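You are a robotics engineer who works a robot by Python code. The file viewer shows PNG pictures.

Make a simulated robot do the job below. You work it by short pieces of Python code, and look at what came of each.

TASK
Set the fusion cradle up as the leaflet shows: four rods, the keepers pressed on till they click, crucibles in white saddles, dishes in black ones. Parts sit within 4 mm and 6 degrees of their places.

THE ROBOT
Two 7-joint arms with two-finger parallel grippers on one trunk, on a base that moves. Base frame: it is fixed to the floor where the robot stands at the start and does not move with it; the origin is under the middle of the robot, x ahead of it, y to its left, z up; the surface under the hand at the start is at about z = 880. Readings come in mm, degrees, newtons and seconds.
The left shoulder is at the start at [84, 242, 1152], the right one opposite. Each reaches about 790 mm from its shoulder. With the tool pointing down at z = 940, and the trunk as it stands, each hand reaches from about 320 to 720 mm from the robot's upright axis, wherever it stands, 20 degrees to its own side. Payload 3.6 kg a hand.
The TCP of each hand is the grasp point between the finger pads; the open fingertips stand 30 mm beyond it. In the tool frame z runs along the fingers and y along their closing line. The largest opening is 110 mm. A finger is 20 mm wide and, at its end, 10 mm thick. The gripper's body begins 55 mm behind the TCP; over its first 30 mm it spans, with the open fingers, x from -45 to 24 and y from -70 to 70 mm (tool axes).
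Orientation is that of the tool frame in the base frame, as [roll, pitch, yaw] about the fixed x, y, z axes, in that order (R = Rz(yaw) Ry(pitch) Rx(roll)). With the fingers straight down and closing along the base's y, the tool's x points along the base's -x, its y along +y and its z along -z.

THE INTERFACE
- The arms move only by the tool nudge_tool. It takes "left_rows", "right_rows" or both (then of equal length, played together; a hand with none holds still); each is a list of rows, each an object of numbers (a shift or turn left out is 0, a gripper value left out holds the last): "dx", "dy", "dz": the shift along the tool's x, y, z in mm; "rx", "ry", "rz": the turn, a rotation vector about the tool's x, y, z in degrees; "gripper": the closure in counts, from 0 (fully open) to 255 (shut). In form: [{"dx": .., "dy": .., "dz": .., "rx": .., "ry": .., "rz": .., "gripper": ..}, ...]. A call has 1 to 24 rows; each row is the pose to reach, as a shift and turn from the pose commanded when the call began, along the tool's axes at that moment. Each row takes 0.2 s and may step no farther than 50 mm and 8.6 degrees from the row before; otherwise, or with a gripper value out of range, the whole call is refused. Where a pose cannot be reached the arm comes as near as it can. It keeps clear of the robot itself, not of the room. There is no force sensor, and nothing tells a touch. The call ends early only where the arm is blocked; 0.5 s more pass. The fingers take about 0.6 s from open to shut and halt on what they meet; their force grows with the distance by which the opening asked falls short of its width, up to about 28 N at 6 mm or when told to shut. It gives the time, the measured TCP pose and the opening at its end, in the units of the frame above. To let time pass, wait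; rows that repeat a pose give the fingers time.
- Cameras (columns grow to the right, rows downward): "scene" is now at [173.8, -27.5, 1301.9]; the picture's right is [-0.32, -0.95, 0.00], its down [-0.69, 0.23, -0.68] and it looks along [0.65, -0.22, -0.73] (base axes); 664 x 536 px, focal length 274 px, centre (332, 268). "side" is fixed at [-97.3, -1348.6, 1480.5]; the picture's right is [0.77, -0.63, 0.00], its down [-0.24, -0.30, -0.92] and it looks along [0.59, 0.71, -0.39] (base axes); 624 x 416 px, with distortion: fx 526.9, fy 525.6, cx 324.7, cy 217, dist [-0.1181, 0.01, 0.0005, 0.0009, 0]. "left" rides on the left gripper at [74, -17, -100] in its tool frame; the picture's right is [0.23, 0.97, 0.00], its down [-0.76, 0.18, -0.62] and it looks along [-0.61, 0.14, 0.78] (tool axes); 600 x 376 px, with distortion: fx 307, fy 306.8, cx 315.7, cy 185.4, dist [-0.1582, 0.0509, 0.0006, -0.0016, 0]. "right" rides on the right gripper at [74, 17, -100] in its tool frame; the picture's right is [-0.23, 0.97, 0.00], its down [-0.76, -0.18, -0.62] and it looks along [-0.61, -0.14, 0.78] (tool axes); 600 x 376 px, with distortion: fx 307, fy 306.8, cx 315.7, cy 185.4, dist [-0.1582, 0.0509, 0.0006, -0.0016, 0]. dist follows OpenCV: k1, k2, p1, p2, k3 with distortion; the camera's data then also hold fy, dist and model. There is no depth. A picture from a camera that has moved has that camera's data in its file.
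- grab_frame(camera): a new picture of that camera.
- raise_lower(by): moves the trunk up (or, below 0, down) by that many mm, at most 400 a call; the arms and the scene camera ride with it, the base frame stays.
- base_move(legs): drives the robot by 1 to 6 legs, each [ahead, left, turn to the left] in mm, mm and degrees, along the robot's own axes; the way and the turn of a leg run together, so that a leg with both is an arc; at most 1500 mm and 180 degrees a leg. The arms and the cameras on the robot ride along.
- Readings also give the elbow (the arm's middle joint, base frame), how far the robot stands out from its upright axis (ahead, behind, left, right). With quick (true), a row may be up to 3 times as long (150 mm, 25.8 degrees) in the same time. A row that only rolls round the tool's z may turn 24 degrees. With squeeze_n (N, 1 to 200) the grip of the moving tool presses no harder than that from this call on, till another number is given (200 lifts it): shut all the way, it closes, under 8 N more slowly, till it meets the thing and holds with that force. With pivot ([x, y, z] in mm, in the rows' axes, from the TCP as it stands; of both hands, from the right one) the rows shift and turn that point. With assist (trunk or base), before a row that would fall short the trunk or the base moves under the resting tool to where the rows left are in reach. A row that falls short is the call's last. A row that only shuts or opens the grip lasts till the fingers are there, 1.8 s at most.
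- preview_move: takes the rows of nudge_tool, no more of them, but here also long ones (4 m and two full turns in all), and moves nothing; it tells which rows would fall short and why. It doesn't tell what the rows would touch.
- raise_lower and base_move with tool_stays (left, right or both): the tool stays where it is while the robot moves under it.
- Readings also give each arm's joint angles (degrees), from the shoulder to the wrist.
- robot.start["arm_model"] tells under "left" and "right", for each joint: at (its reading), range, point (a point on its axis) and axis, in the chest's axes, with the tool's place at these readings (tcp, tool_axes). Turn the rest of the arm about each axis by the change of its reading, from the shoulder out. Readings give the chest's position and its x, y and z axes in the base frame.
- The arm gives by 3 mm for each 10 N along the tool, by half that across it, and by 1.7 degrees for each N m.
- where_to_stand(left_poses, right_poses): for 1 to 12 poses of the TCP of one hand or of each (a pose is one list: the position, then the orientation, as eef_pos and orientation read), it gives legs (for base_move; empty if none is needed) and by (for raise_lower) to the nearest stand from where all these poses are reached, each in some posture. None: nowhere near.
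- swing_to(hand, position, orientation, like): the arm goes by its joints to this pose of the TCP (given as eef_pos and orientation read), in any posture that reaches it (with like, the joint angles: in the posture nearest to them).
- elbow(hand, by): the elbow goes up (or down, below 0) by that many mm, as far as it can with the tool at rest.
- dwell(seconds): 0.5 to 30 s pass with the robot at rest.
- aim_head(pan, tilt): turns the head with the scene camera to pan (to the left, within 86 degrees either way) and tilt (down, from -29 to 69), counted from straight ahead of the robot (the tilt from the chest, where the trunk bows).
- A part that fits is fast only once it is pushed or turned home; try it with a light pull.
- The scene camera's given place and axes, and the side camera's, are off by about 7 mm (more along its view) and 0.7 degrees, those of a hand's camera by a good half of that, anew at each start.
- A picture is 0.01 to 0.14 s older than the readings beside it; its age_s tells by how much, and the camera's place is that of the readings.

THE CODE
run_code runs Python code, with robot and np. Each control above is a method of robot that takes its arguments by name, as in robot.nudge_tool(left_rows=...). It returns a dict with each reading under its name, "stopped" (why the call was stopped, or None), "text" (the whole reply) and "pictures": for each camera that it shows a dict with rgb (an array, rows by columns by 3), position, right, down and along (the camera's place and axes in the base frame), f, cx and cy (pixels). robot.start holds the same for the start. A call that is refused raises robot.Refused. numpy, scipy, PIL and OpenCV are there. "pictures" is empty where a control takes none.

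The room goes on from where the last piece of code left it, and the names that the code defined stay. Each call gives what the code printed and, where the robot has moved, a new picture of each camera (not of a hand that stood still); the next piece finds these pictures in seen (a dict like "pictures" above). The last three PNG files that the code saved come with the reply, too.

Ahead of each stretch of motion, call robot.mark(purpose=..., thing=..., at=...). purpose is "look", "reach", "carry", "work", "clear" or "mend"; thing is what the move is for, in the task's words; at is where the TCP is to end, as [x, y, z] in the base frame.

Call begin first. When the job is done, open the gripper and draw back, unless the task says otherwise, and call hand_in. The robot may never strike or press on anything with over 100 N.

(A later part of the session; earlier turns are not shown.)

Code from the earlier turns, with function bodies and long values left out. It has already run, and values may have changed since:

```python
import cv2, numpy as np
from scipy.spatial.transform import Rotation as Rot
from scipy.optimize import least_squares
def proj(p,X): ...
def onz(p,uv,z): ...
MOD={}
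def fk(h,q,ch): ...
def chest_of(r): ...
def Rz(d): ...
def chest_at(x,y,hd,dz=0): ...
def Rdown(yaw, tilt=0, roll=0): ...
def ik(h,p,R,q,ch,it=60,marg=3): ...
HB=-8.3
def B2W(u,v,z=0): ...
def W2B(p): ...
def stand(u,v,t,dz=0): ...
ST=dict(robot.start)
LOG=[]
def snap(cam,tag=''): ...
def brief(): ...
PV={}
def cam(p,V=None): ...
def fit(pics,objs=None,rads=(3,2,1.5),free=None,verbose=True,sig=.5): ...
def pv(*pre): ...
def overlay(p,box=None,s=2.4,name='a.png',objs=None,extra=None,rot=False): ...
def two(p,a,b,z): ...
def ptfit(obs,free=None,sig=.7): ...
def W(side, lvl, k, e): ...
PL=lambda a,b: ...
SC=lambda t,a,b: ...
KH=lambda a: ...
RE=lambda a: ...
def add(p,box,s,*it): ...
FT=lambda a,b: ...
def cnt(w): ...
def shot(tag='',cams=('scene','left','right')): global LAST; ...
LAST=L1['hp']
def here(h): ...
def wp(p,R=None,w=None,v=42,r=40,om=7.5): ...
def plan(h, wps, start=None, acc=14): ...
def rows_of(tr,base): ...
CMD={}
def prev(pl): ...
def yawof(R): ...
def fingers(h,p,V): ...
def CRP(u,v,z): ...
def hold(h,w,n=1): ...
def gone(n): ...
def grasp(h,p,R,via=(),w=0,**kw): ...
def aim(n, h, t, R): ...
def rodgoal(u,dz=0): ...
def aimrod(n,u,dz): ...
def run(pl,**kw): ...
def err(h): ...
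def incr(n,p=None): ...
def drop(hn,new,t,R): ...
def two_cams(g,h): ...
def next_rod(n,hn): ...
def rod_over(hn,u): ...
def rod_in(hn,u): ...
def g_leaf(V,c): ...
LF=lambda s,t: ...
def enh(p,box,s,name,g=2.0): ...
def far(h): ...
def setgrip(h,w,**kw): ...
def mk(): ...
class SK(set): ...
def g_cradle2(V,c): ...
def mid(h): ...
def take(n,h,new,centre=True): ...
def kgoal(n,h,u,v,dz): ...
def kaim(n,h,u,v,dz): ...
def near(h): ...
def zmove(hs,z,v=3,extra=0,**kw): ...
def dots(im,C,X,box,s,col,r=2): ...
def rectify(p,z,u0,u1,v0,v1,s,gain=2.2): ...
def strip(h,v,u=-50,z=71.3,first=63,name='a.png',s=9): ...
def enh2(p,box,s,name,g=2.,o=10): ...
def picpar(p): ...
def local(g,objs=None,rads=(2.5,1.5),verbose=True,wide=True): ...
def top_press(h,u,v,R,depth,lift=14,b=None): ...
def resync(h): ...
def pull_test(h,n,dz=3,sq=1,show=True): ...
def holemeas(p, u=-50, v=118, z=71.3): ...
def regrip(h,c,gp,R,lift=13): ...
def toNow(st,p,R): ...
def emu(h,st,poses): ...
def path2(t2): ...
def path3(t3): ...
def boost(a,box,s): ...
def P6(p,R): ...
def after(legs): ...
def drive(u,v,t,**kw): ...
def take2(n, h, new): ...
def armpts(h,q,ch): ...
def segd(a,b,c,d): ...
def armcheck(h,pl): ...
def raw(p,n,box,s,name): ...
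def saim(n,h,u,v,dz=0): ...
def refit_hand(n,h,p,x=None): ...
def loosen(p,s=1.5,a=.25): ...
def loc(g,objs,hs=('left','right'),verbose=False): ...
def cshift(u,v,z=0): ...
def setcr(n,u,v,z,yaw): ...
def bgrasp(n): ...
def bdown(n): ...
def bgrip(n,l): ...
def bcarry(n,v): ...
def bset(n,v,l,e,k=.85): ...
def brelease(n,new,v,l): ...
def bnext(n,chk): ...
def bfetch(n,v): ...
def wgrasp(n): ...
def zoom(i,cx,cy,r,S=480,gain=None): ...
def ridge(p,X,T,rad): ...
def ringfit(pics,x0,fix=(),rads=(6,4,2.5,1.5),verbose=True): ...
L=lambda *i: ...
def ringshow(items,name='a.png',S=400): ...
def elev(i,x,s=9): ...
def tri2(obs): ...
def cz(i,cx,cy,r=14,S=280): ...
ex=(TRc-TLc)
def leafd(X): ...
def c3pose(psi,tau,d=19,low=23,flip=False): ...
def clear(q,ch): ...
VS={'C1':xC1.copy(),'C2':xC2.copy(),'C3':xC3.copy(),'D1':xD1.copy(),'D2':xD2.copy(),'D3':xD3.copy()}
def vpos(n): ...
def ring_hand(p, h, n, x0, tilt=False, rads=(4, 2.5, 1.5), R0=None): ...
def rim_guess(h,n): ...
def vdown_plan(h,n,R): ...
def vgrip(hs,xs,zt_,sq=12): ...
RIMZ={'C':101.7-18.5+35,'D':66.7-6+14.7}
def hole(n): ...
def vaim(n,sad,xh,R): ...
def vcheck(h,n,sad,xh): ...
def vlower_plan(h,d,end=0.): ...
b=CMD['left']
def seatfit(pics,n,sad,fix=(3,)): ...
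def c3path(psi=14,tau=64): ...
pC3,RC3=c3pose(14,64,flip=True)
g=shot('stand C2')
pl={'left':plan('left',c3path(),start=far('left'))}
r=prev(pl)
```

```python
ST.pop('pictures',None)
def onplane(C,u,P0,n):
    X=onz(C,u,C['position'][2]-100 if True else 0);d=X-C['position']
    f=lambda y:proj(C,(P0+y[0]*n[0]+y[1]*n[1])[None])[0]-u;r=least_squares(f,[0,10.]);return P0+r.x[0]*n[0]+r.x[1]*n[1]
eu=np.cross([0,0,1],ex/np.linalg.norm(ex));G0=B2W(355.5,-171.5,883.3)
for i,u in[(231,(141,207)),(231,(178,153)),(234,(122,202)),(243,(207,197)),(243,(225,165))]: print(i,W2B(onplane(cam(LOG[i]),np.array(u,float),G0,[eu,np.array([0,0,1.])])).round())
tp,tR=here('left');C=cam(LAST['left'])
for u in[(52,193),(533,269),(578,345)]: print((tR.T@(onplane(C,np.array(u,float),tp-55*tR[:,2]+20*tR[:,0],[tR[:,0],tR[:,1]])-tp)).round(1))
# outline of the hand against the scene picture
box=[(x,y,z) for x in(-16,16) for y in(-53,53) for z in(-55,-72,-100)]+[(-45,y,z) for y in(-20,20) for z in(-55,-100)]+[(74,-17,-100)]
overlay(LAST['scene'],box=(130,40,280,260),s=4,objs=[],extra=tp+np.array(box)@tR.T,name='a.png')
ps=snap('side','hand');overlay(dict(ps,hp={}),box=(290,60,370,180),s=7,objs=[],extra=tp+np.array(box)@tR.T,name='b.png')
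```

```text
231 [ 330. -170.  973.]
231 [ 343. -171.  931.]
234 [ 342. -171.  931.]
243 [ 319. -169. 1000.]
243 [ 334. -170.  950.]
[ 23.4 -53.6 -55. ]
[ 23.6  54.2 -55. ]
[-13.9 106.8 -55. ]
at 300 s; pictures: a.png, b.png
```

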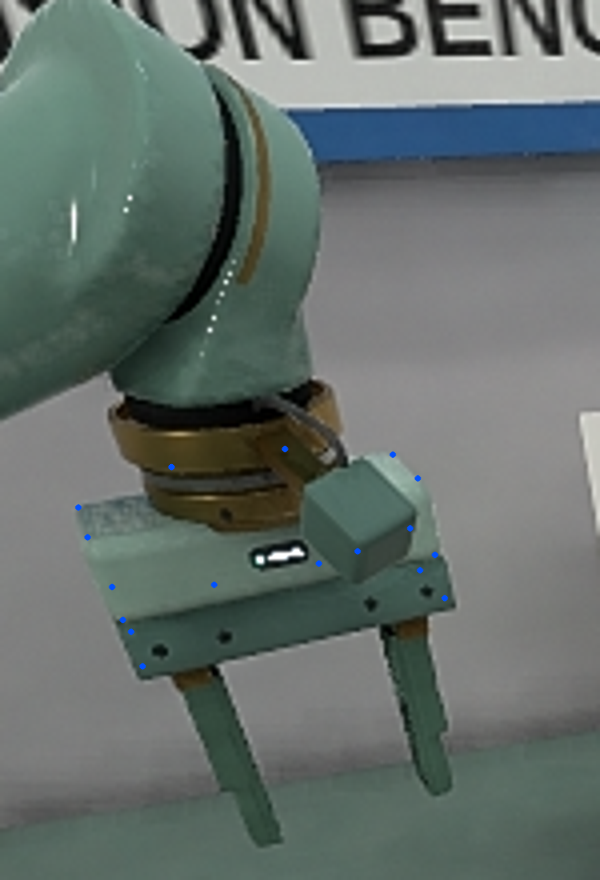

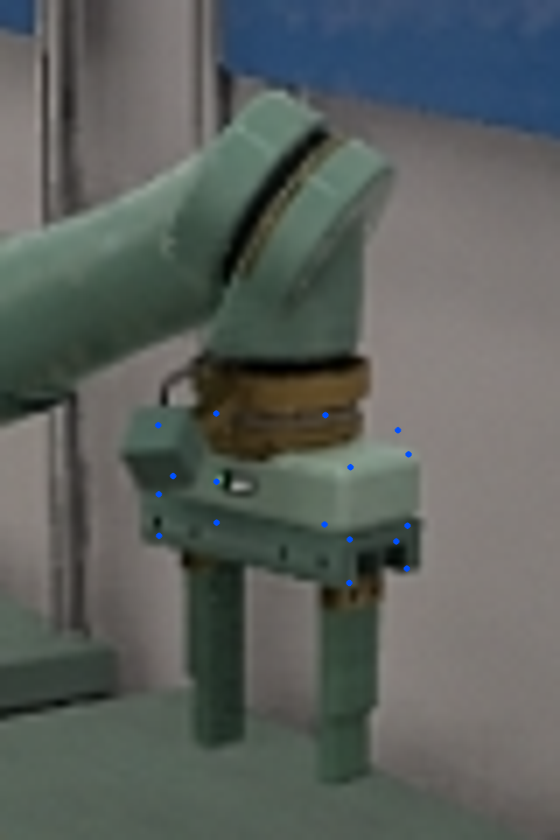

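```python
def ik_j5(p,R,q,ch,j5):
    def f(x):
        pp,RR,_,_=fk('left',x,ch);return np.r_[pp-p,300*Rot.from_matrix(R@RR.T).as_rotvec(),(x[4]-j5)*.5]
    r=least_squares(f,q);return r.x
ST2=(-410,15,-65);ch2=stand(*ST2,dz=-2);PSI,TAU=10,64
pC3,RC3=c3pose(PSI,TAU,flip=True);vv=Rz(HB)@np.array([0,1.,0])
P25=(B2W(385,-10,995),Rdown(HB+90+PSI,-54))
q=np.array([100,80,-80,80,140,-80,130.])
for nm,(p,R),j5 in[('P2.5',P25,135),('P2.5',P25,145),('pre',(pC3+95*vv+[0,0,25],RC3),148),('fin',(pC3,RC3),140),('fin',(pC3,RC3),150),('fin',(pC3,RC3),160)]:
    qq=ik_j5(p,R,q,ch2,j5);c=clear(qq,ch2);print(nm,qq.round().astype(int),round(c[0]),round(c[1]),c[2].round(),c[3].round())
    if nm=='P2.5' and j5==135: q25=qq
chn=chest_of(ST);q0=np.array(ST['left_joint angles']);pn,Rn=toNow(ST2,*P25);print('pre-image',W2B(pn).round())
for s in np.linspace(0,1,9):
    qq=q0+(q25-q0)*s;S,E,Wr,p,R=armpts('left',qq,chn);print(W2B(p).round(),'tip',W2B(p+31*R[:,2]).round(),'cam',W2B(p+R@[74,-17,-100]).round(),'elbow',W2B(E).round(),'wrist',W2B(Wr).round())
```

```text
P2.5 [ 153  115 -116   69  135  -89  145] 189 119 [  83.  216. 1056.] [ 358.  141. 1107.]
P2.5 [ 134  112 -112   69  145  -79  137] 189 119 [  83.  230. 1091.] [ 358.  141. 1107.]
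pre [ 20  72   0  50 148 -64 123] 105 99 [ 130.  125. 1062.] [ 396.   16. 1034.]
fin [ 51  62 -26  39 140 -60 121] 28 82 [ 138.   44. 1049.] [ 396.  -79. 1009.]
fin [ 55  65 -39  39 150 -57 117] 29 82 [ 141.   47. 1060.] [ 396.  -79. 1009.]
fin [ 60  67 -52  39 160 -55 113] 29 82 [ 144.   49. 1071.] [ 396.  -79. 1009.]
pre-image [384. 187. 995.]
[ 169.   50. 1071.] tip [ 169.   50. 1040.] cam [ 101.   16. 1171.] elbow [ 117.  314. 1155.] wrist [ 169.   49. 1261.]
[ 188.   51. 1068.] tip [ 185.   47. 1037.] cam [ 136.   18. 1178.] elbow [ 112.  323. 1142.] wrist [ 205.   73. 1256.]
[ 210.   54. 1064.] tip [ 206.   46. 1035.] cam [ 175.   26. 1182.] elbow [ 106.  331. 1129.] wrist [ 238.  102. 1246.]
[ 237.   61. 1060.] tip [ 232.   49. 1032.] cam [ 216.   42. 1182.] elbow [  99.  339. 1116.] wrist [ 268.  135. 1232.]
[ 266.   73. 1054.] tip [ 262.   57. 1028.] cam [ 258.   65. 1179.] elbow [  92.  347. 1103.] wrist [ 293.  171. 1214.]
[ 298.   91. 1044.] tip [ 295.   72. 1020.] cam [ 298.   96. 1170.] elbow [  84.  354. 1090.] wrist [ 314.  210. 1192.]
[ 330.  117. 1031.] tip [ 330.   95. 1009.] cam [ 335.  134. 1155.] elbow [  75.  360. 1077.] wrist [ 329.  251. 1165.]
[ 360.  150. 1013.] tip [364. 127. 993.] cam [ 367.  180. 1135.] elbow [  66.  366. 1065.] wrist [ 337.  294. 1135.]
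[386. 191. 990.] tip [394. 167. 972.] cam [ 391.  231. 1109.] elbow [  56.  372. 1052.] wrist [ 339.  336. 1103.]
at 300 s; pictures: none, as the robot has not moved
```

```python
for ST2 in[(-410,0,-58),(-410,30,-60)]:
    ch2=stand(*ST2,dz=-2);q=np.array([55,65,-39,39,150,-57,117.]);print(ST2)
    for dv,dz,du,tau in[(0,0,0,64),(40,8,0,64),(95,25,0,64),(140,40,-5,60),(180,55,-15,54),(220,70,-30,46)]:
        p=pC3+Rz(HB)@np.array([du,dv,dz]);R=Rdown(HB+90+PSI,-tau);q=ik_j5(p,R,q,ch2,148);c=clear(q,ch2);print('  ',dv,q.round().astype(int),round(c[0]),round(c[1]),c[2].round(),c[3].round())
print(MOD['left'].keys(),np.round(fk('left',[90,90,-90,0,0,0,0],(np.zeros(3),np.eye(3)))[3][0],2),np.round(fk('left',[90,90,-90,0,0,0,0],chest_at(0,0,0))[3][0],2))
```

```text
(-410, 0, -58)
   0 [ 68  55 -48  32 148 -60 117] 23 82 [ 136.   36. 1061.] [ 396.  -79. 1009.]
   40 [ 60  62 -42  40 148 -60 119] 60 86 [ 135.   78. 1060.] [ 396.  -39. 1017.]
   95 [ 47  68 -28  47 148 -64 122] 105 99 [ 129.  124. 1063.] [ 396.   16. 1034.]
   140 [ 36  75 -18  53 148 -67 127] 128 101 [ 123.  160. 1080.] [ 393.   55. 1061.]
   180 [ 16  81  -2  59 148 -70 132] 143 100 [ 115.  190. 1104.] [ 384.   84. 1093.]
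   220 [-49  85  59  64 148 -74 138] 157 104 [ 105.  217. 1136.] [ 372.  107. 1128.]
(-410, 30, -60)
   0 [ 70  53 -49  27 148 -60 116] 23 82 [ 136.   35. 1064.] [ 396.  -79. 1009.]
   40 [ 62  61 -44  38 148 -59 119] 63 86 [ 139.   84. 1062.] [ 396.  -39. 1017.]
   95 [ 48  69 -30  47 148 -62 122] 106 99 [ 134.  134. 1065.] [ 396.   16. 1034.]
   140 [ 36  75 -21  54 148 -64 127] 128 101 [ 129.  172. 1083.] [ 393.   55. 1061.]
   180 [ 14  82  -2  60 148 -67 133] 143 100 [ 122.  204. 1108.] [ 384.   84. 1093.]
   220 [-64  85  72  66 148 -70 139] 157 104 [ 111.  231. 1142.] [ 372.  107. 1128.]
dict_keys(['q0', 'rng', 'pt', 'ax', 'tcp', 'R']) [ 0. -1.  0.] [-0. -1. -0.]
at 300 s; pictures: none, as the robot has not moved
```

```python
ST2=(-409,15,-61);ch2=stand(*ST2,dz=-3);PSI=11
pC3,RC3=c3pose(PSI,TAU,flip=True)
qf=ik_j5(pC3,RC3,[60,60,-44,38,148,-59,119],ch2,152);print('final',qf.round(),clear(qf,ch2))
PE=(pC3+Rz(HB)@np.array([-10,140,42]),Rdown(HB+90+PSI,-60));qE=ik_j5(*PE,[36,75,-18,53,148,-67,127],ch2,146);print('entry',qE.round(),clear(qE,ch2))
pn,Rn=toNow(ST2,*PE);print('pre-image',W2B(pn).round())
for s in np.linspace(0,1,11):
    qq=q0+(qE-q0)*s;S,E,Wr,p,R=armpts('left',qq,chn);print(W2B(p).round(),'tip',W2B(p+31*R[:,2]).round(),'cam',W2B(p+R@[74,-17,-100]).round(),'elbow',W2B(E).round(),'wrist',W2B(Wr).round())
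```

```text
final [ 65.  61. -52.  37. 152. -54. 117.] (np.float64(28.76777381193648), np.float64(79.09625008722891), array([ 141.11026724,   51.73186904, 1063.42277027]), array([ 393.18328573,  -79.84827377, 1009.17373517]))
entry [ 14.  77.   2.  59. 146. -63. 129.] (np.float64(123.23693837473994), np.float64(94.59992459131684), array([ 121.980962  ,  175.15561938, 1079.67996568]), array([ 384.36718293,   54.04182788, 1062.87732207]))
pre-image [425.  36. 968.]
[ 169.   50. 1071.] tip [ 169.   50. 1040.] cam [ 101.   16. 1171.] elbow [ 117.  314. 1155.] wrist [ 169.   49. 1261.]
[ 176.   35. 1071.] tip [ 172.   32. 1041.] cam [1.22e+02 1.00e+00 1.18e+03] elbow [ 119.  308. 1160.] wrist [ 195.   48. 1260.]
[ 185.   15. 1071.] tip [ 179.   10. 1041.] cam [ 146.  -14. 1187.] elbow [ 123.  301. 1161.] wrist [ 221.   46. 1255.]
[ 198.   -6. 1070.] tip [ 190.  -14. 1041.] cam [ 173.  -29. 1191.] elbow [ 126.  294. 1159.] wrist [ 246.   45. 1247.]
[ 215.  -27. 1067.] tip [ 205.  -39. 1040.] cam [ 203.  -40. 1191.] elbow [ 130.  286. 1153.] wrist [ 271.   46. 1233.]
[ 237.  -44. 1061.] tip [ 227.  -60. 1036.] cam [ 237.  -46. 1186.] elbow [ 132.  280. 1144.] wrist [ 296.   52. 1213.]
[ 266.  -55. 1051.] tip [ 257.  -74. 1028.] cam [ 275.  -44. 1175.] elbow [ 133.  277. 1131.] wrist [ 321.   64. 1189.]
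[ 301.  -55. 1036.] tip [ 294.  -78. 1016.] cam [ 316.  -32. 1158.] elbow [ 132.  277. 1117.] wrist [ 343.   83. 1159.]
[ 341.  -42. 1015.] tip [337. -67. 998.] cam [ 358.   -6. 1135.] elbow [ 129.  281. 1102.] wrist [ 362.  111. 1126.]
[384. -11. 991.] tip [386. -37. 974.] cam [ 397.   35. 1107.] elbow [ 123.  289. 1089.] wrist [ 377.  150. 1091.]
[427.  40. 963.] tip [434.  14. 948.] cam [ 431.   92. 1078.] elbow [ 114.  301. 1077.] wrist [ 385.  199. 1059.]
at 300 s; pictures: none, as the robot has not moved
```

```python
YF=HB+90+PSI
def wpose(u,v,z,yaw,tau):
    R=Rdown(yaw,-tau);return B2W(u,v,z)+190*R[:,2],R
PA=wpose(368,70,1180,YF-4,22);print('A',W2B(PA[0]).round())
def c3in():
    p1,R1=wpose(388,55,1085,YF,50)
    return [wp(p1,R1,r=40,v=32),wp(pC3+Rz(HB)@np.array([0,80,24]),RC3,v=30,r=20),wp(pC3,RC3,v=16)]
x0,y0,h0=ST['robot x, y, heading']
def fromNow(st,p,R):
    o=B2W(st[0],st[1]);Q=Rz(HB+st[2]-h0);return Q@(p-[x0,y0,0])+[o[0],o[1],0],Q@R
pn,Rn=toNow(ST2,*PA);print('pre-image',W2B(pn).round())
tr1,b1=plan('left',[wp(pn,Rn,om=8.2)],start=far('left'));tr2,_=plan('left',c3in(),start=PA);print(len(tr1),len(tr2))
seq=[t[:2] for t in tr1[1::2]]+[(pn,Rn)]+[toNow(ST2,*t[:2]) for t in tr2];seq=[seq[i] for i in np.round(np.linspace(0,len(seq)-1,min(24,len(seq)))).astype(int)]
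print(robot.preview_move(left_rows=rows_of([(p,R,100) for p,R in seq],here('left')))['text'])
q=q0.copy()
for p,R in [fromNow(ST2,*t[:2]) for t in tr1]+[t[:2] for t in tr2]:
    q,e=ik('left',p,R,q,ch2);c=clear(q,ch2);print(W2B(p).round(),round(e),q.round().astype(int),int(c[0]),int(c[1]),int(c[2][2]))
```

```text
A [ 3.770e+02 -1.000e+00  1.004e+03]
pre-image [ 378.  140. 1004.]
14 14
every row is in reach
[ 167.  -76. 1070.] 0 [ 152   92 -119  115  156 -143  154] 153 95 1153
[ 177.  -72. 1067.] 0 [ 152   93 -120  113  154 -142  155] 141 84 1148
[ 193.  -66. 1062.] 0 [ 152   94 -120  110  152 -141  156] 125 67 1141
[ 213.  -59. 1056.] 0 [ 152   96 -120  106  149 -139  157] 108 50 1134
[ 232.  -53. 1049.] 0 [ 153   97 -121  102  146 -136  158] 95 36 1128
[ 251.  -46. 1043.] 0 [ 153   98 -121   98  143 -133  159] 86 26 1124
[ 271.  -39. 1037.] 0 [ 153   99 -122   94  140 -129  160] 82 23 1121
[ 290.  -32. 1031.] 0 [ 154   99 -123   90  137 -126  161] 82 27 1119
[ 309.  -25. 1025.] 0 [ 154   99 -124   85  135 -122  162] 87 37 1118
[ 329.  -18. 1019.] 0 [ 154   99 -125   81  132 -117  163] 95 50 1119
[ 348.  -11. 1013.] 0 [ 155   98 -126   76  131 -113  164] 105 65 1121
[ 363.   -5. 1008.] 0 [ 155   98 -128   72  130 -109  165] 114 79 1124
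[ 373.   -2. 1005.] 0 [ 154   97 -129   69  129 -106  165] 120 87 1126
[ 3.770e+02 -1.000e+00  1.004e+03] 0 [ 154   97 -129   68  129 -105  165] 123 90 1127
[ 379.   -6. 1001.] 0 [ 154   97 -130   68  129 -102  163] 122 89 1127
[385. -20. 995.] 0 [ 154   96 -133   67  131  -95  159] 120 88 1127
[394. -40. 985.] 0 [ 154   95 -139   65  135  -83  151] 118 88 1129
[404. -63. 975.] 0 [ 150   92 -144   63  145  -70  140] 118 90 1138
[412. -85. 967.] 0 [ 140   88 -144   60  160  -59  127] 117 93 1147
[ 418. -111.  960.] 0 [ 63  85 -64  57 161 -57 123] 111 92 1127
[ 422. -139.  955.] 0 [ 53  80 -51  54 161 -56 120] 102 91 1105
[ 425. -164.  950.] 0 [ 52  75 -46  51 161 -55 116] 94 91 1088
[ 426. -179.  946.] 0 [ 54  73 -47  49 159 -54 117] 85 88 1081
[ 426. -194.  942.] 0 [ 56  70 -47  47 157 -54 117] 74 84 1075
[ 426. -209.  937.] 0 [ 58  68 -48  45 155 -54 118] 61 80 1071
[ 426. -224.  933.] 0 [ 61  65 -49  42 153 -54 118] 49 78 1066
[ 426. -239.  928.] 0 [ 63  62 -50  39 151 -54 118] 36 78 1063
[ 426. -247.  926.] 0 [ 64  60 -50  37 151 -54 117] 28 79 1061
at 300 s; pictures: scene, side
```

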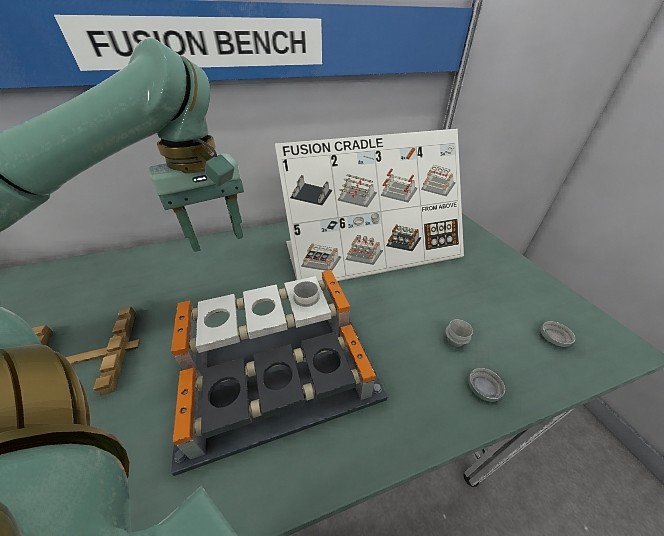

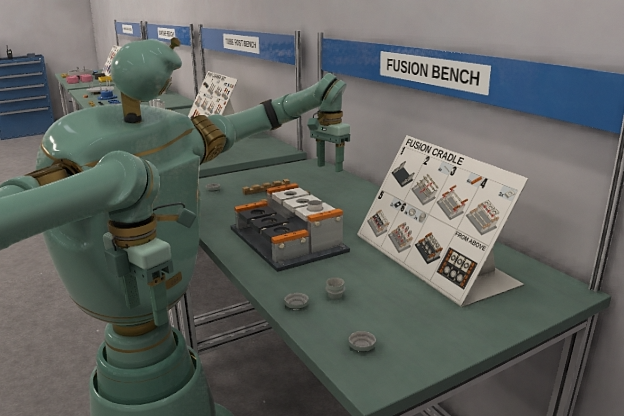

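```python
PA=wpose(390,38,1165,YF-4,22);pn,Rn=toNow(ST2,*PA);print(W2B(PA[0]).round(),'pre-image',W2B(pn).round())
def c3in():
    p1,R1=wpose(393,28,1078,YF,50)
    return [wp(p1,R1,r=30,v=30),wp(pC3+Rz(HB)@np.array([0,80,24]),RC3,v=30,r=20),wp(pC3,RC3,v=16)]
tr1,b1=plan('left',[wp(pn,Rn,om=8.2,w=60)],start=far('left'));tr2,_=plan('left',c3in(),start=PA)
seq=[t[:2] for t in tr1[1::2]]+[(pn,Rn)]+[toNow(ST2,*t[:2]) for t in tr2];seq=[seq[i] for i in np.round(np.linspace(0,len(seq)-1,min(24,len(seq)))).astype(int)]
txt=robot.preview_move(left_rows=rows_of([(p,R,100) for p,R in seq],here('left')))['text'];print(txt)
if 'every row' in txt:
    robot.mark(purpose='reach',thing='crucible',at=pC3.tolist())
    run({'left':(tr1,b1)});g=shot('c3 out');err('left');print(W2B(ST['left_elbow']).round())
    print(emu('left',ST2,[t[:2] for t in tr2])['text'])
```

```text
[399. -33. 989.] pre-image [402. 110. 989.]
every row is in reach
left at [1054.8 -233.1  988.6] yaw 92.61 err [ 0.65  1.26 -0.23][-0.11 -0.21  0.09] vs TC [-0.35  0.31 -0.53][-0.11 -0.21  0.09] read-cam [ 0.4  0.5 -0.9] w 59.9 q [136, 88, -124, 61, 135, -92, 157] chest z 1150.2 t 302.7
[ 126.  300. 1154.]
every row is in reach
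at 303 s; pictures: scene, left, side
```

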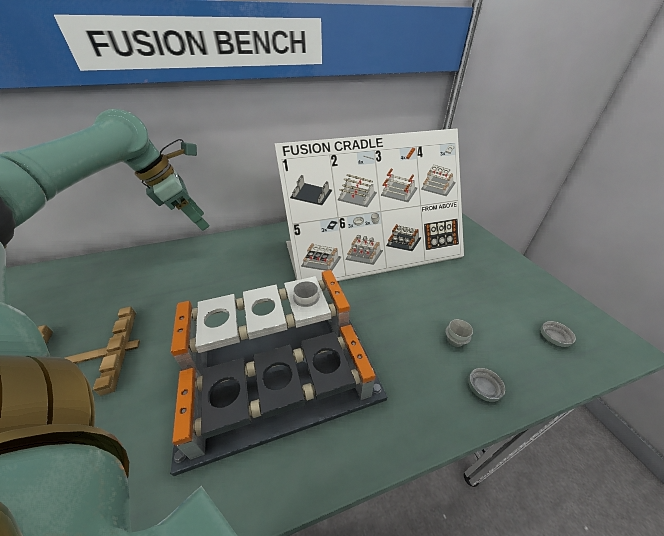

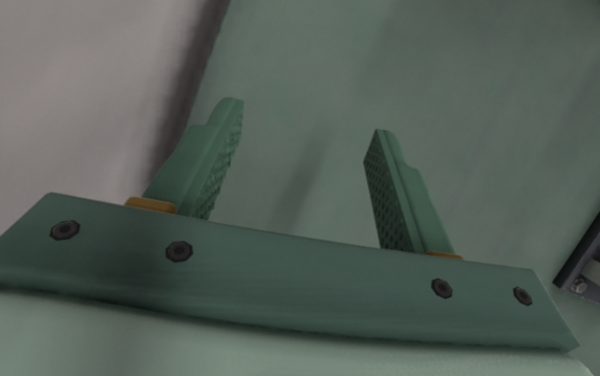

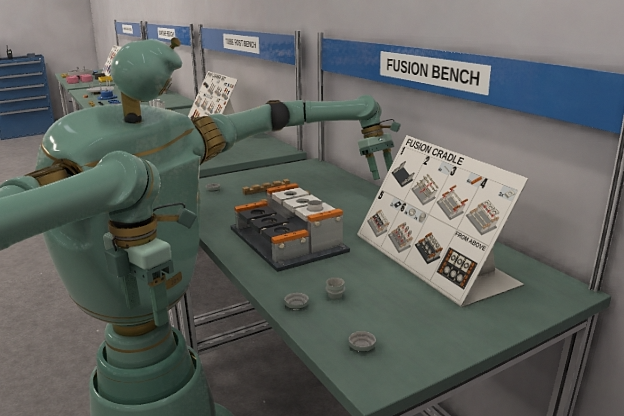

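```python
r=drive(*ST2);print(r['text'][:120],r.get('cut short'))
g=shot('stand C3');loc(g,[],verbose=False);resync('left');resync('right');print(W2B(here('left')[0]).round(),ST['left_joint angles'])
ch2=chest_of(ST);qf=ik_j5(pC3,RC3,qf,ch2,152);print('final',qf.round(),clear(qf,ch2))
pl={'left':plan('left',c3in(),start=here('left'))};r=prev(pl)
```

```text
leg [ 73.8 -47.2  -3.9]
None base bench [-406.7   20.9] -60.8
time: 304.5
left_eef_pos: [1030.1, -372.1, 988.5]
left_orientation: [-179.8, -22.0, -91.3]
left_width: 59.9
left_joint a None
[399. -29. 988.] [136.1, 87.7, -124.1, 61.1, 134.8, -92.5, 156.9]
final [ 65.  62. -53.  40. 152. -52. 118.] (np.float64(32.65145078998631), np.float64(79.09606869517691), array([ 145.60453189,   60.3996108 , 1062.3949821 ]), array([ 393.18303879,  -79.84828636, 1009.1736639 ]))
rows {'left': 14} | every row is in reach
at 304 s; pictures: scene, right, left, side
```

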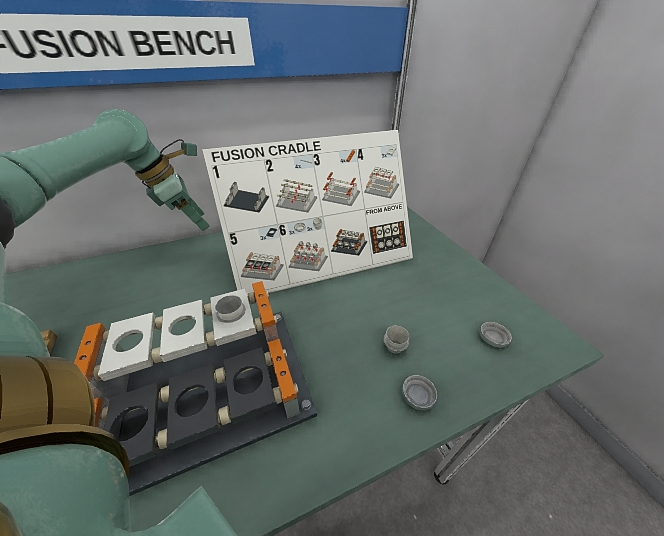

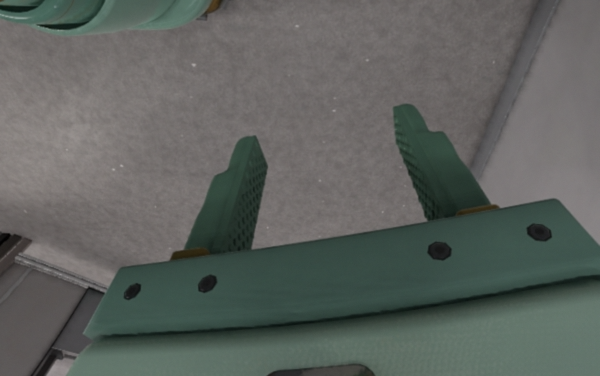

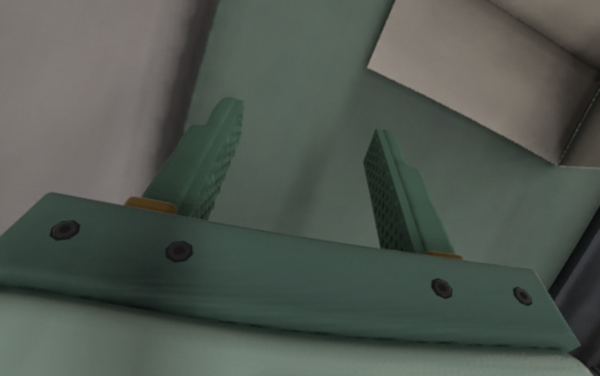

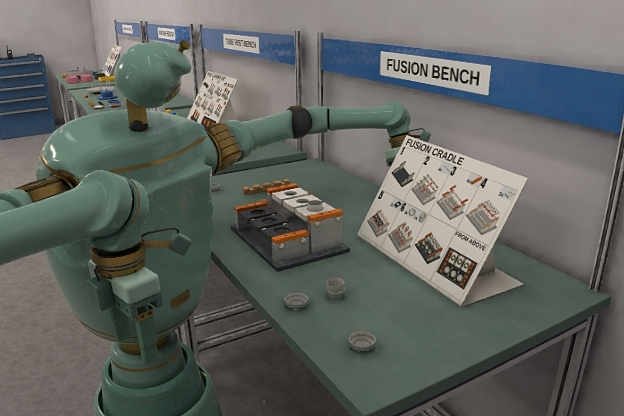

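```python
pl={'left':plan('left',c3in()[:2],start=far('left'))};r=prev(pl);assert 'every row' in r['text'];run(pl)
g=shot('c3 pre');err('left');print('elbow',W2B(ST['left_elbow']).round(),clear(np.array(ST['left_joint angles']),chest_of(ST)))
x=ringfit([g['left']],VS['C3'],fix=(2,3),rads=(8,5,3,2,1.5));print(x-VS['C3']);overlay(g['left'],s=2,extra=np.array([[x[0],x[1],915.3]]),objs=['leaf','Fleft'])
```

```text
rows {'left': 9} | every row is in reach
left at [1038.6 -512.7  947.8] yaw 92.65 err [ 1.48 -0.58 -2.09][-0.2  -0.17  0.28] vs TC [ 0.48 -1.53 -2.39][-0.2  -0.17  0.28] read-cam [-1.3  0.8  0.5] w 59.9 q [56, 76, -54, 53, 165, -51, 114] chest z 1149.5 t 307.1
elbow [ 144.  137. 1093.] (np.float64(93.93555093888662), np.float64(91.71323053583492), array([ 143.4966369 ,  134.70561071, 1090.42513467]), array([ 3.92673170e+02, -1.48100799e-01,  1.03107785e+03]))
[1026.87 -612.4    35.     18.95] bench [ 430.1 -268.1] [(382, 48, 0.21)]
[ 3.95002788e-01 -2.13135551e+00  7.19065596e-05  5.34861469e-04]
at 307 s; pictures: scene, left, side, a.png
```

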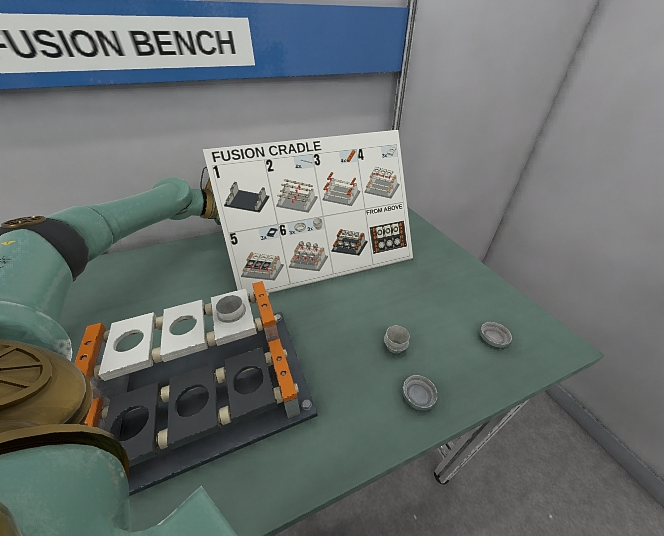

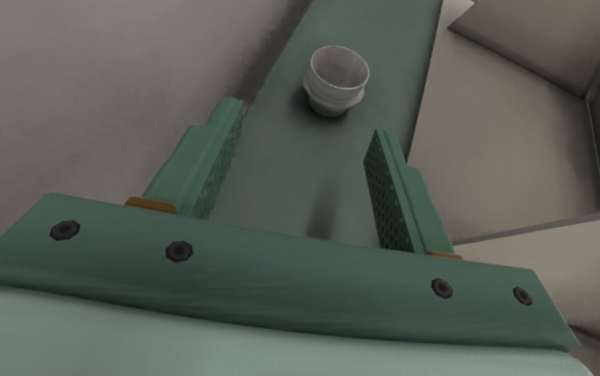

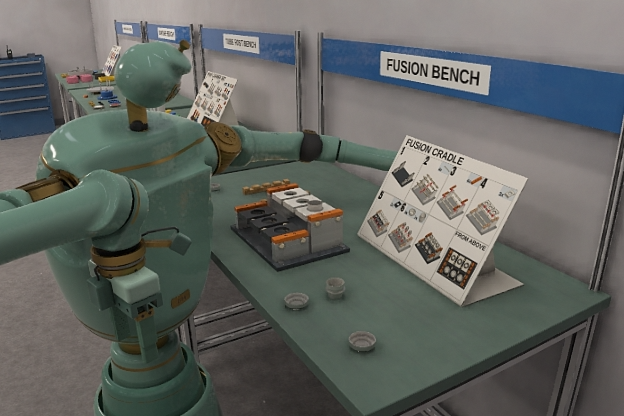

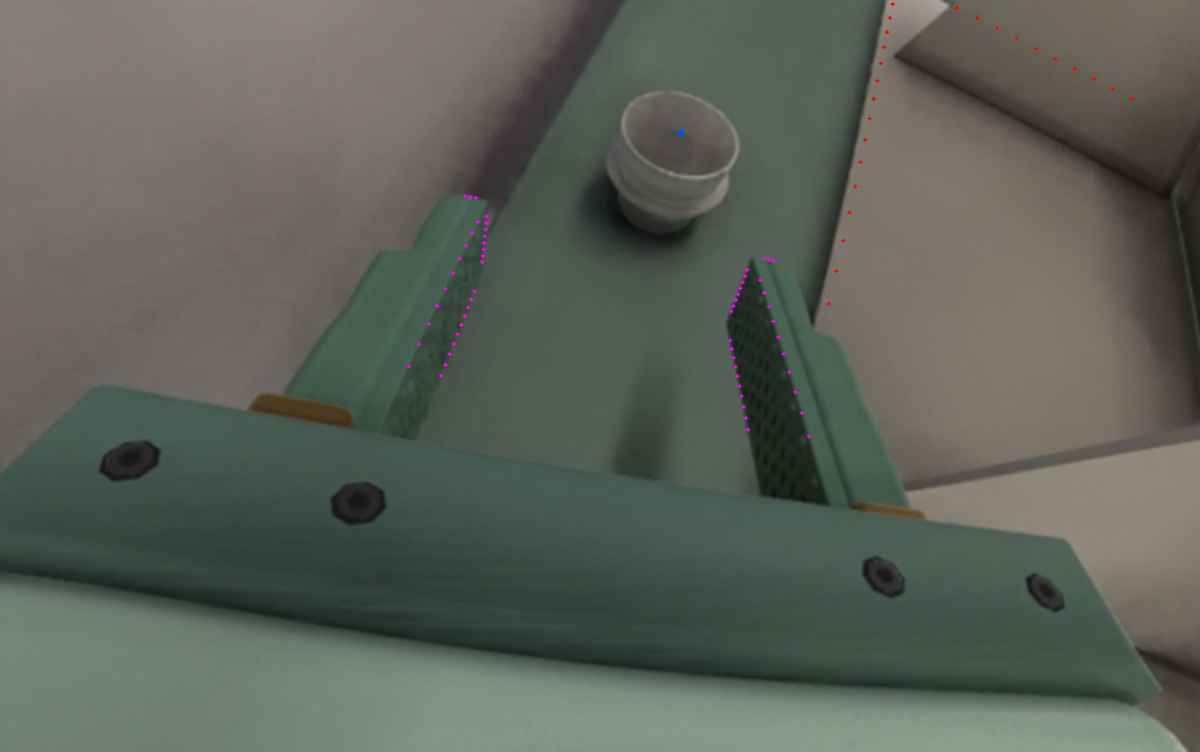

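```python
VS['C3'][:2]=.7*x[:2]+.3*VS['C3'][:2];c3=vpos('C3');pC3,RC3=c3pose(PSI,TAU,d=18,low=23.5,flip=True);hd=Rz(HB-90+PSI)@[1,0,0]
robot.mark(purpose='reach',thing='crucible',at=pC3.tolist())
pl={'left':plan('left',[wp(pC3-30*hd+Rz(HB)@np.array([2,0,8]),RC3,v=22,r=15),wp(pC3,RC3,v=13)],start=mid('left'))};r=prev(pl);assert 'every row' in r['text'];run(pl)
g=shot('c3 at');err('left');print('elbow',W2B(ST['left_elbow']).round(),clear(np.array(ST['left_joint angles']),chest_of(ST)))
x0=rim_guess('left','C3');want=RC3.T@(c3+[0,0,35]-pC3);print(x0.round(2),'want',want.round(2));x,X=ring_hand(g['left'],'left','C3',x0,rads=(7,4,2.5,1.5));overlay(g['left'],s=2,objs=['Fleft'],extra=X)
```

```text
rows {'left': 6} | every row is in reach
left at [1026.8 -592.3  927.5] yaw 92.92 err [0.94 1.53 1.06][ 0.03  0.19 -0.17] vs TC [ 1.15  0.15 -0.04][-0.17  0.02  0.11] read-cam [-2.  -0.1 -1.3] w 59.9 q [61, 59, -41, 40, 142, -56, 122] chest z 1149.9 t 308.7
elbow [ 142.   56. 1052.] (np.float64(31.15638304861899), np.float64(79.6132586702303), array([ 142.51261787,   56.17822801, 1051.37469606]), array([ 394.14648172,  -80.74424569, 1009.77805277]))
[-2.36  0.91 22.83] want [-2.07 -0.   21.03]
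C3 rim in tool [ 0.16 -0.33 20.82 -0.   -0.  ] n 48 res 0.00
at 309 s; pictures: scene, left, side, a.png
```

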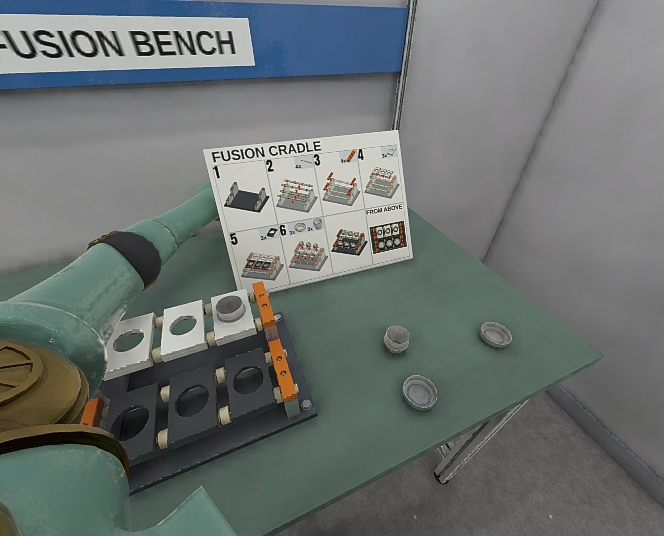

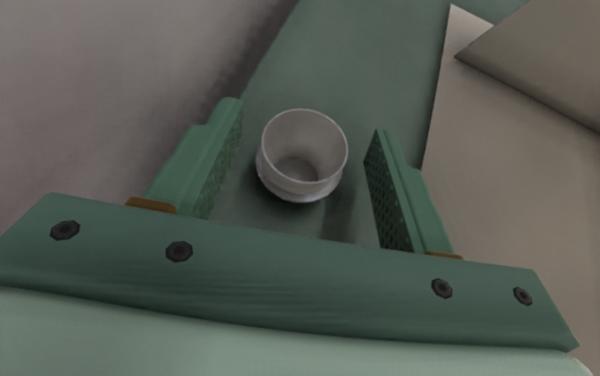

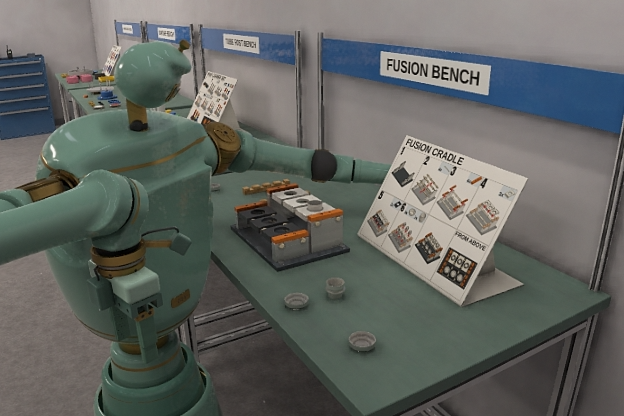

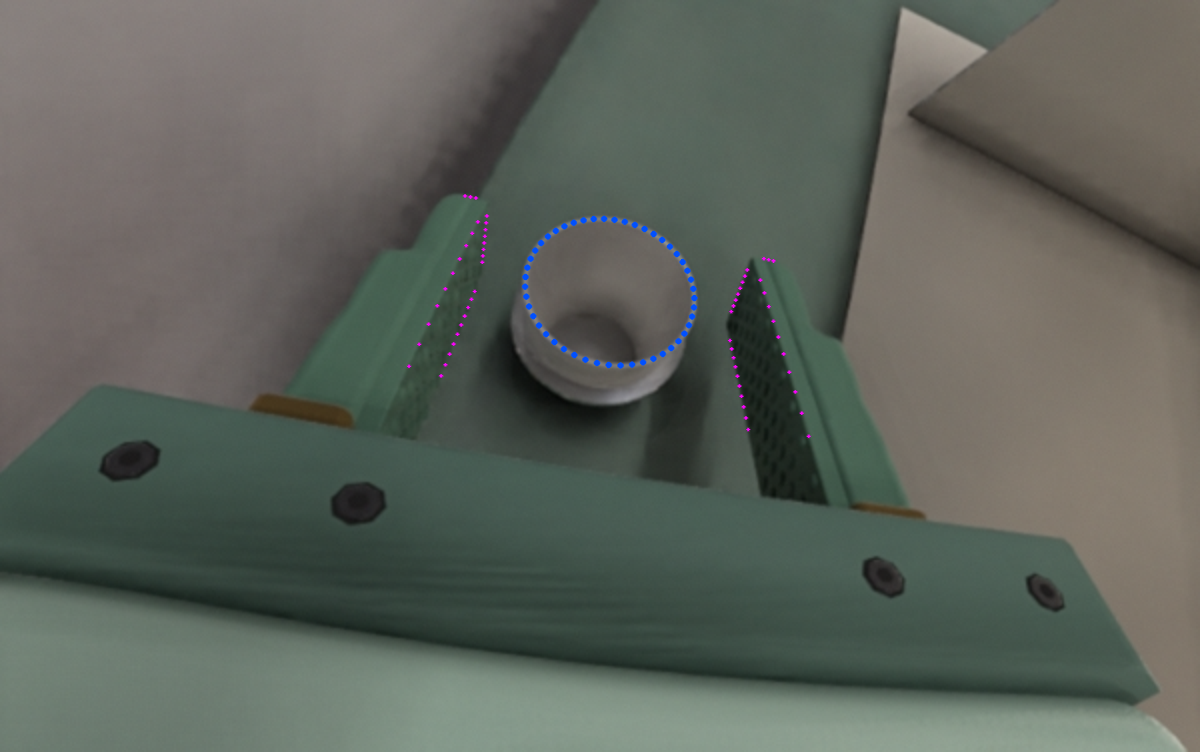

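```python
b=CMD['left'];run({'left':([(b[0],b[1],255)],b)},squeeze_n=14);print('w',ST['left_width'])
run({'left':([(b[0]+[0,0,z]-hd*d,b[1],255) for z,d in((3,0),(8,2),(11,6))],b)})
g=shot('c3 lifted');err('left');R0=RC3.T.copy();xh3,X=ring_hand(g['left'],'left','C3',x[:3],tilt=True,R0=R0);xh3,X=ring_hand(g['left'],'left','C3',x[:3],R0=R0);overlay(g['left'],box=(180,40,440,260),s=4,objs=[],extra=X)
def Rc3(psi): return Rdown(HB+90+psi,-TAU)
b=CMD['left']
out=[wp(pC3-30*hd+[0,0,20],RC3,v=20,r=15),wp(B2W(422,-150,965),Rc3(13),v=30,r=30),wp(B2W(400,-35,1010),Rc3(35),v=36,r=50),wp(B2W(270,25,1040),Rc3(55),v=36)]
pl={'left':plan('left',out,start=b)};r=prev(pl);q=np.array(ST['left_joint angles']);ch2=chest_of(ST)
for p,R,_ in pl['left'][0]:
    q,e=ik('left',p,R,q,ch2);c=clear(q,ch2);cu=p+R@xh3[:3];print(W2B(p).round(),round(e),q.round().astype(int),int(c[0]),int(c[1]),c[2].round(),'cup-leaf',int(leafd(np.array([cu,cu-[0,0,25],p]))).min() if False else int(leafd(np.array([cu,cu-[0,0,25],p])).min()))
x0,y0,h0=ST['robot x, y, heading'];s0=W2B([x0,y0,0])
for s in np.linspace(0,1,7):
    chh=stand(s0[0]+(-455-s0[0])*s,s0[1]+(35-s0[1])*s,(h0-HB)*(1-s));q,e=ik('left',p,R,q,chh);print(round(s,2),round(e),q.round().astype(int),W2B(armpts('left',q,chh)[1]).round())
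```

```text
w 38.1
left at [1025.9 -588.2  938.7] yaw 92.89 err [ 0.23 -0.43  1.31][ 0.19  0.24 -0.28] vs TC [ 0.37 -1.77  0.18][-0.    0.07  0.  ] read-cam [-0.2  1.  -1.4] w 38.1 q [60, 61, -41, 43, 142, -56, 124] chest z 1149.8 t 311.5
C3 rim in tool [-2.5  -0.08 23.99  1.31  3.02] n 47 res 0.18
C3 rim in tool [-0.55 -0.1  20.88  0.   -0.  ] n 36 res 0.08
rows {'left': 13} | every row is in reach
[ 423. -234.  941.] 0 [ 58  64 -40  46 142 -54 124] 43 70 [ 144.   81. 1058.] cup-leaf 190
[ 421. -215.  948.] 0 [ 54  68 -39  51 145 -52 124] 58 70 [ 143.  103. 1064.] cup-leaf 184
[ 421. -188.  955.] 0 [ 48  73 -37  55 149 -51 123] 74 75 [ 141.  129. 1074.] cup-leaf 180
[ 421. -160.  963.] 0 [ 41  78 -34  59 155 -50 121] 90 81 [ 138.  153. 1089.] cup-leaf 174
[ 418. -129.  973.] 0 [ 12  85 -12  67 161 -42 118] 100 79 [ 129.  186. 1114.] cup-leaf 165
[412. -97. 986.] 0 [-29  78  38  77 138 -39 136] 111 76 [ 107.  223. 1094.] cup-leaf 152
[404. -65. 998.] 0 [-41  71  54  85 122 -38 152] 127 77 [  84.  252. 1084.] cup-leaf 140
[ 387.  -37. 1010.] 0 [-51  65  65  95 106 -35 169] 143 78 [  59.  280. 1085.] cup-leaf 127
[ 359.  -16. 1019.] 21 [-63  60  73 102 106 -29 169] 171 92 [  33.  307. 1101.] cup-leaf 112
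[ 328.   -2. 1027.] 45 [-63  53  74 108 105 -29 169] 200 111 [-1.000e+00  3.270e+02  1.092e+03] cup-leaf 100
[ 298.   12. 1034.] 67 [-63  45  75 114 104 -29 169] 230 134 [ -39.  344. 1082.] cup-leaf 95
[ 278.   21. 1038.] 79 [-63  39  76 119 103 -28 169] 251 151 [ -68.  353. 1076.] cup-leaf 97
[ 270.   25. 1040.] 83 [-63  37  76 120 102 -28 169] 259 158 [ -81.  356. 1074.] cup-leaf 99
0.0 84 [-63  38  75 120 102 -27 169] [ -78.  359. 1079.]
0.17 100 [-63  59  69 114 103 -21 169] [ -43.  389. 1102.]
0.33 106 [-63  82  63 105 107 -14 169] [ -11.  399. 1135.]
0.5 0 [-25 144   1 114 155  35 147] [1.000e+00 2.630e+02 1.341e+03]
0.67 18 [-41 144  24 102 161  27 137] [ -13.  313. 1294.]
0.83 57 [-60 144  49  92 161  20 124] [ -42.  371. 1224.]
1.0 128 [-63 144  58  96 161  14 121] [-112.  437. 1214.]
at 312 s; pictures: scene, left, side, a.png
```

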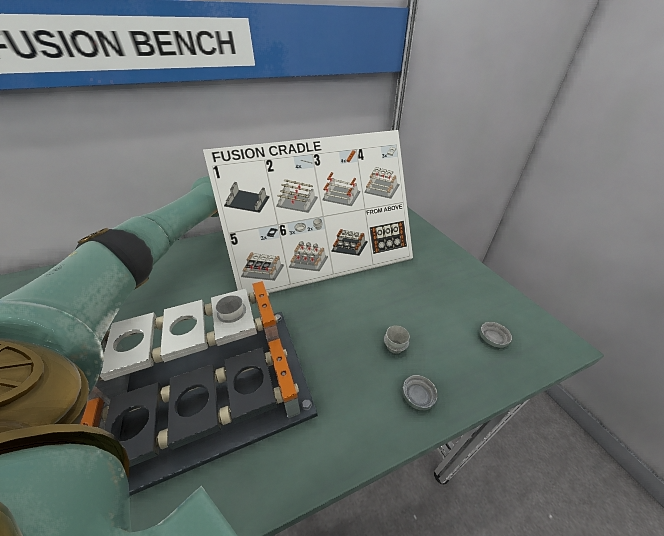

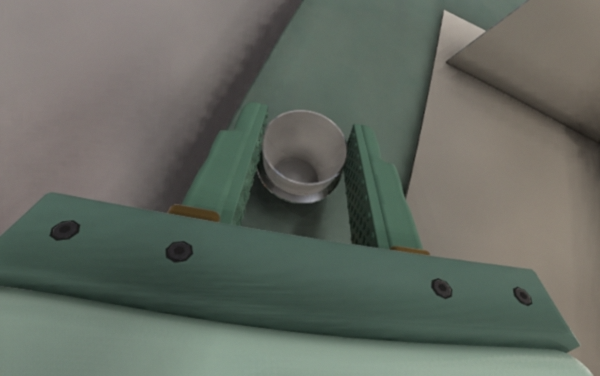

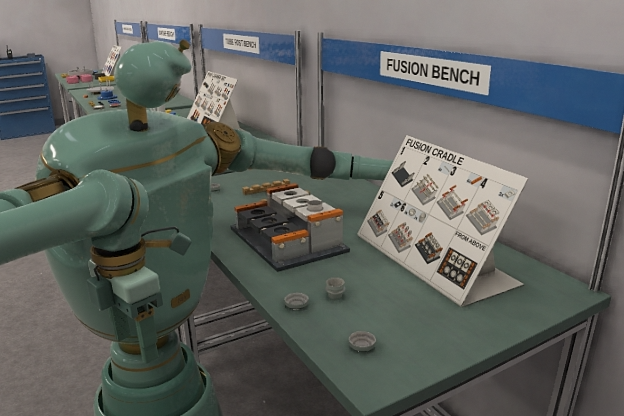

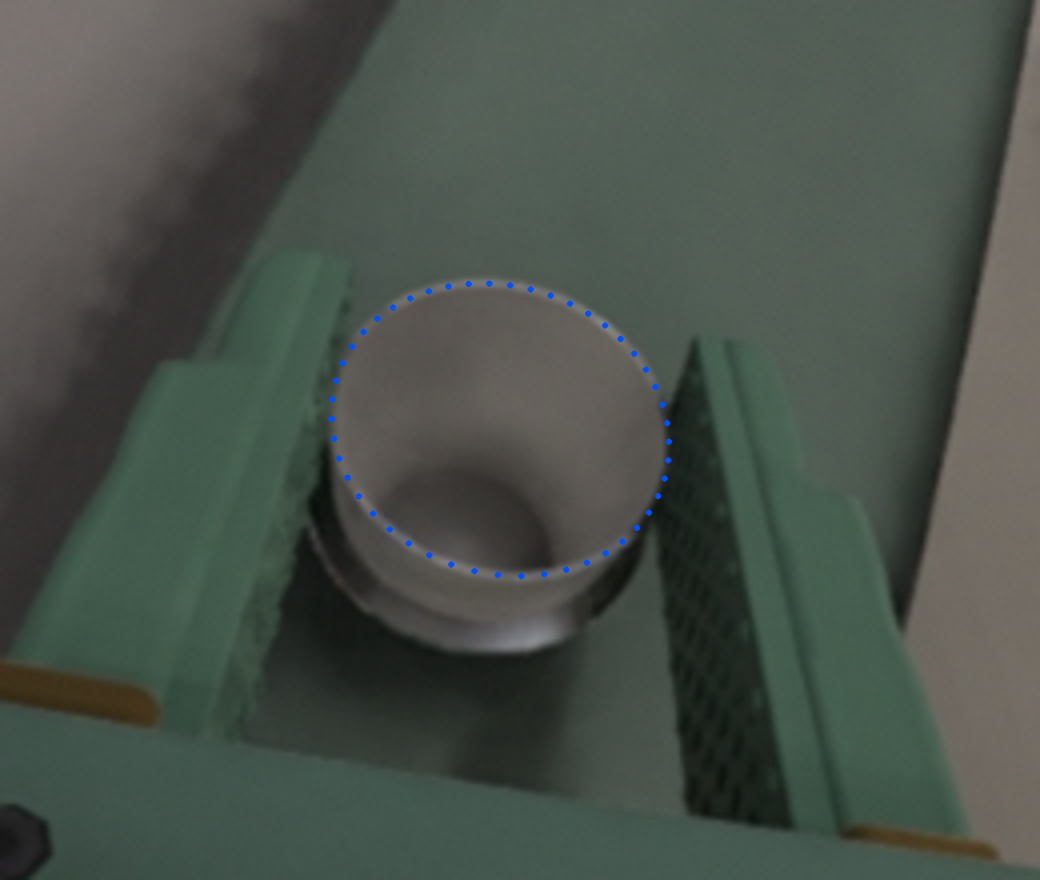

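```python
b=CMD['left']
out=[wp(pC3-32*hd+[0,0,28],RC3,v=20,r=15),wp(B2W(422,-165,1020),Rc3(14),v=32,r=35),wp(B2W(400,-55,1062),Rc3(24),v=34,r=50),wp(B2W(245,10,1062),Rc3(24),v=36)]
pl={'left':plan('left',out,start=b)};r=prev(pl);q=np.array(ST['left_joint angles'])
def ik_pref(p,R,q,ch,pref=np.array([100,-90.])):
    lo,hi=MOD['left']['rng'].T
    def f(x):
        pp,RR,_,_=fk('left',x,ch);return np.r_[pp-p,300*Rot.from_matrix(R@RR.T).as_rotvec(),(x-q)*.02,(x[[0,2]]-pref)*.01]
    r=least_squares(f,np.clip(q,lo+.1,hi-.1),bounds=(lo,hi));return r.x,np.linalg.norm(r.fun[:6])
for p,R,_ in pl['left'][0]:
    q,e=ik_pref(p,R,q,ch2);c=clear(q,ch2);cu=p+R@xh3[:3];print(W2B(p).round(),round(e),q.round().astype(int),int(c[0]),int(c[1]),c[2].round(),int(leafd(np.array([cu,cu-[0,0,25],p])).min()))
for s in np.linspace(0,1,7):
    chh=stand(s0[0]+(-455-s0[0])*s,s0[1]+(35-s0[1])*s,(h0-HB)*(1-s));q,e=ik_pref(p,R,q,chh);print(round(s,2),round(e),q.round().astype(int),W2B(armpts('left',q,chh)[1]).round())
for z in(60,0):
    R=Rc3(15);p=CRP(50,70,118.2+z)-R@xh3[:3];q,e=ik_pref(p,R,q,chh);print('place',round(e),q.round().astype(int),W2B(armpts('left',q,chh)[1]).round())
```

```text
rows {'left': 14} | every row is in reach
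[ 424. -235.  943.] 0 [ 61  65 -48  46 148 -52 122] 43 69 [ 146.   82. 1067.] 189
[ 421. -219.  955.] 0 [ 63  70 -55  51 154 -49 121] 54 65 [ 148.  103. 1083.] 181
[ 421. -202.  975.] 0 [ 67  76 -63  56 158 -47 121] 58 60 [ 148.  124. 1102.] 170
[ 421. -182.  999.] 0 [ 73  81 -69  60 159 -46 123] 63 56 [ 145.  145. 1120.] 158
[ 420. -158. 1020.] 0 [ 78  86 -74  65 159 -46 125] 70 52 [ 138.  168. 1134.] 145
[ 415. -128. 1034.] 0 [ 81  92 -78  72 158 -43 128] 86 51 [ 126.  198. 1147.] 132
[ 408.  -97. 1046.] 0 [ 84  98 -80  77 155 -41 131] 109 53 [ 111.  225. 1156.] 119
[ 396.  -68. 1056.] 0 [ 86 105 -81  84 152 -38 135] 132 57 [  91.  253. 1164.] 104
[ 371.  -44. 1061.] 0 [ 87 111 -83  92 150 -36 136] 156 65 [  67.  280. 1170.] 88
[ 338.  -29. 1062.] 0 [ 88 118 -84 100 148 -34 137] 175 74 [  41.  303. 1174.] 72
[ 306.  -15. 1062.] 0 [ 89 124 -86 108 146 -32 138] 196 88 [  13.  322. 1178.] 61
[ 274.   -2. 1062.] 0 [ 90 130 -87 115 145 -31 139] 218 106 [ -16.  339. 1180.] 65
[ 253.    7. 1062.] 0 [ 91 134 -88 119 144 -31 139] 234 121 [ -36.  348. 1180.] 72
[ 245.   10. 1062.] 0 [ 92 135 -88 121 144 -31 139] 240 127 [ -44.  352. 1178.] 76
0.0 0 [ 92 134 -89 121 142 -30 140] [ -41.  354. 1181.]
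0.17 0 [ 85 116 -82 118 132 -25 150] [ -18.  378. 1186.]
0.33 0 [ 88  96 -80 113 116 -29 167] [  -3.  393. 1158.]
0.5 0 [ 92  76 -82 104 112 -32 171] [-1.000e+00  3.960e+02  1.142e+03]
0.67 0 [ 94  57 -83  92 115 -35 168] [ -11.  387. 1136.]
0.83 0 [ 94  37 -81  77 121 -39 160] [ -32.  367. 1129.]
1.0 0 [ 94  15 -78  56 130 -47 149] [ -64.  327. 1125.]
place 0 [ 96  51 -84 114 118 -36 167] [-152.  496. 1137.]
place 0 [ 89  50 -87 113 114 -30 159] [-154.  494. 1109.]
at 312 s; pictures: scene, side
```

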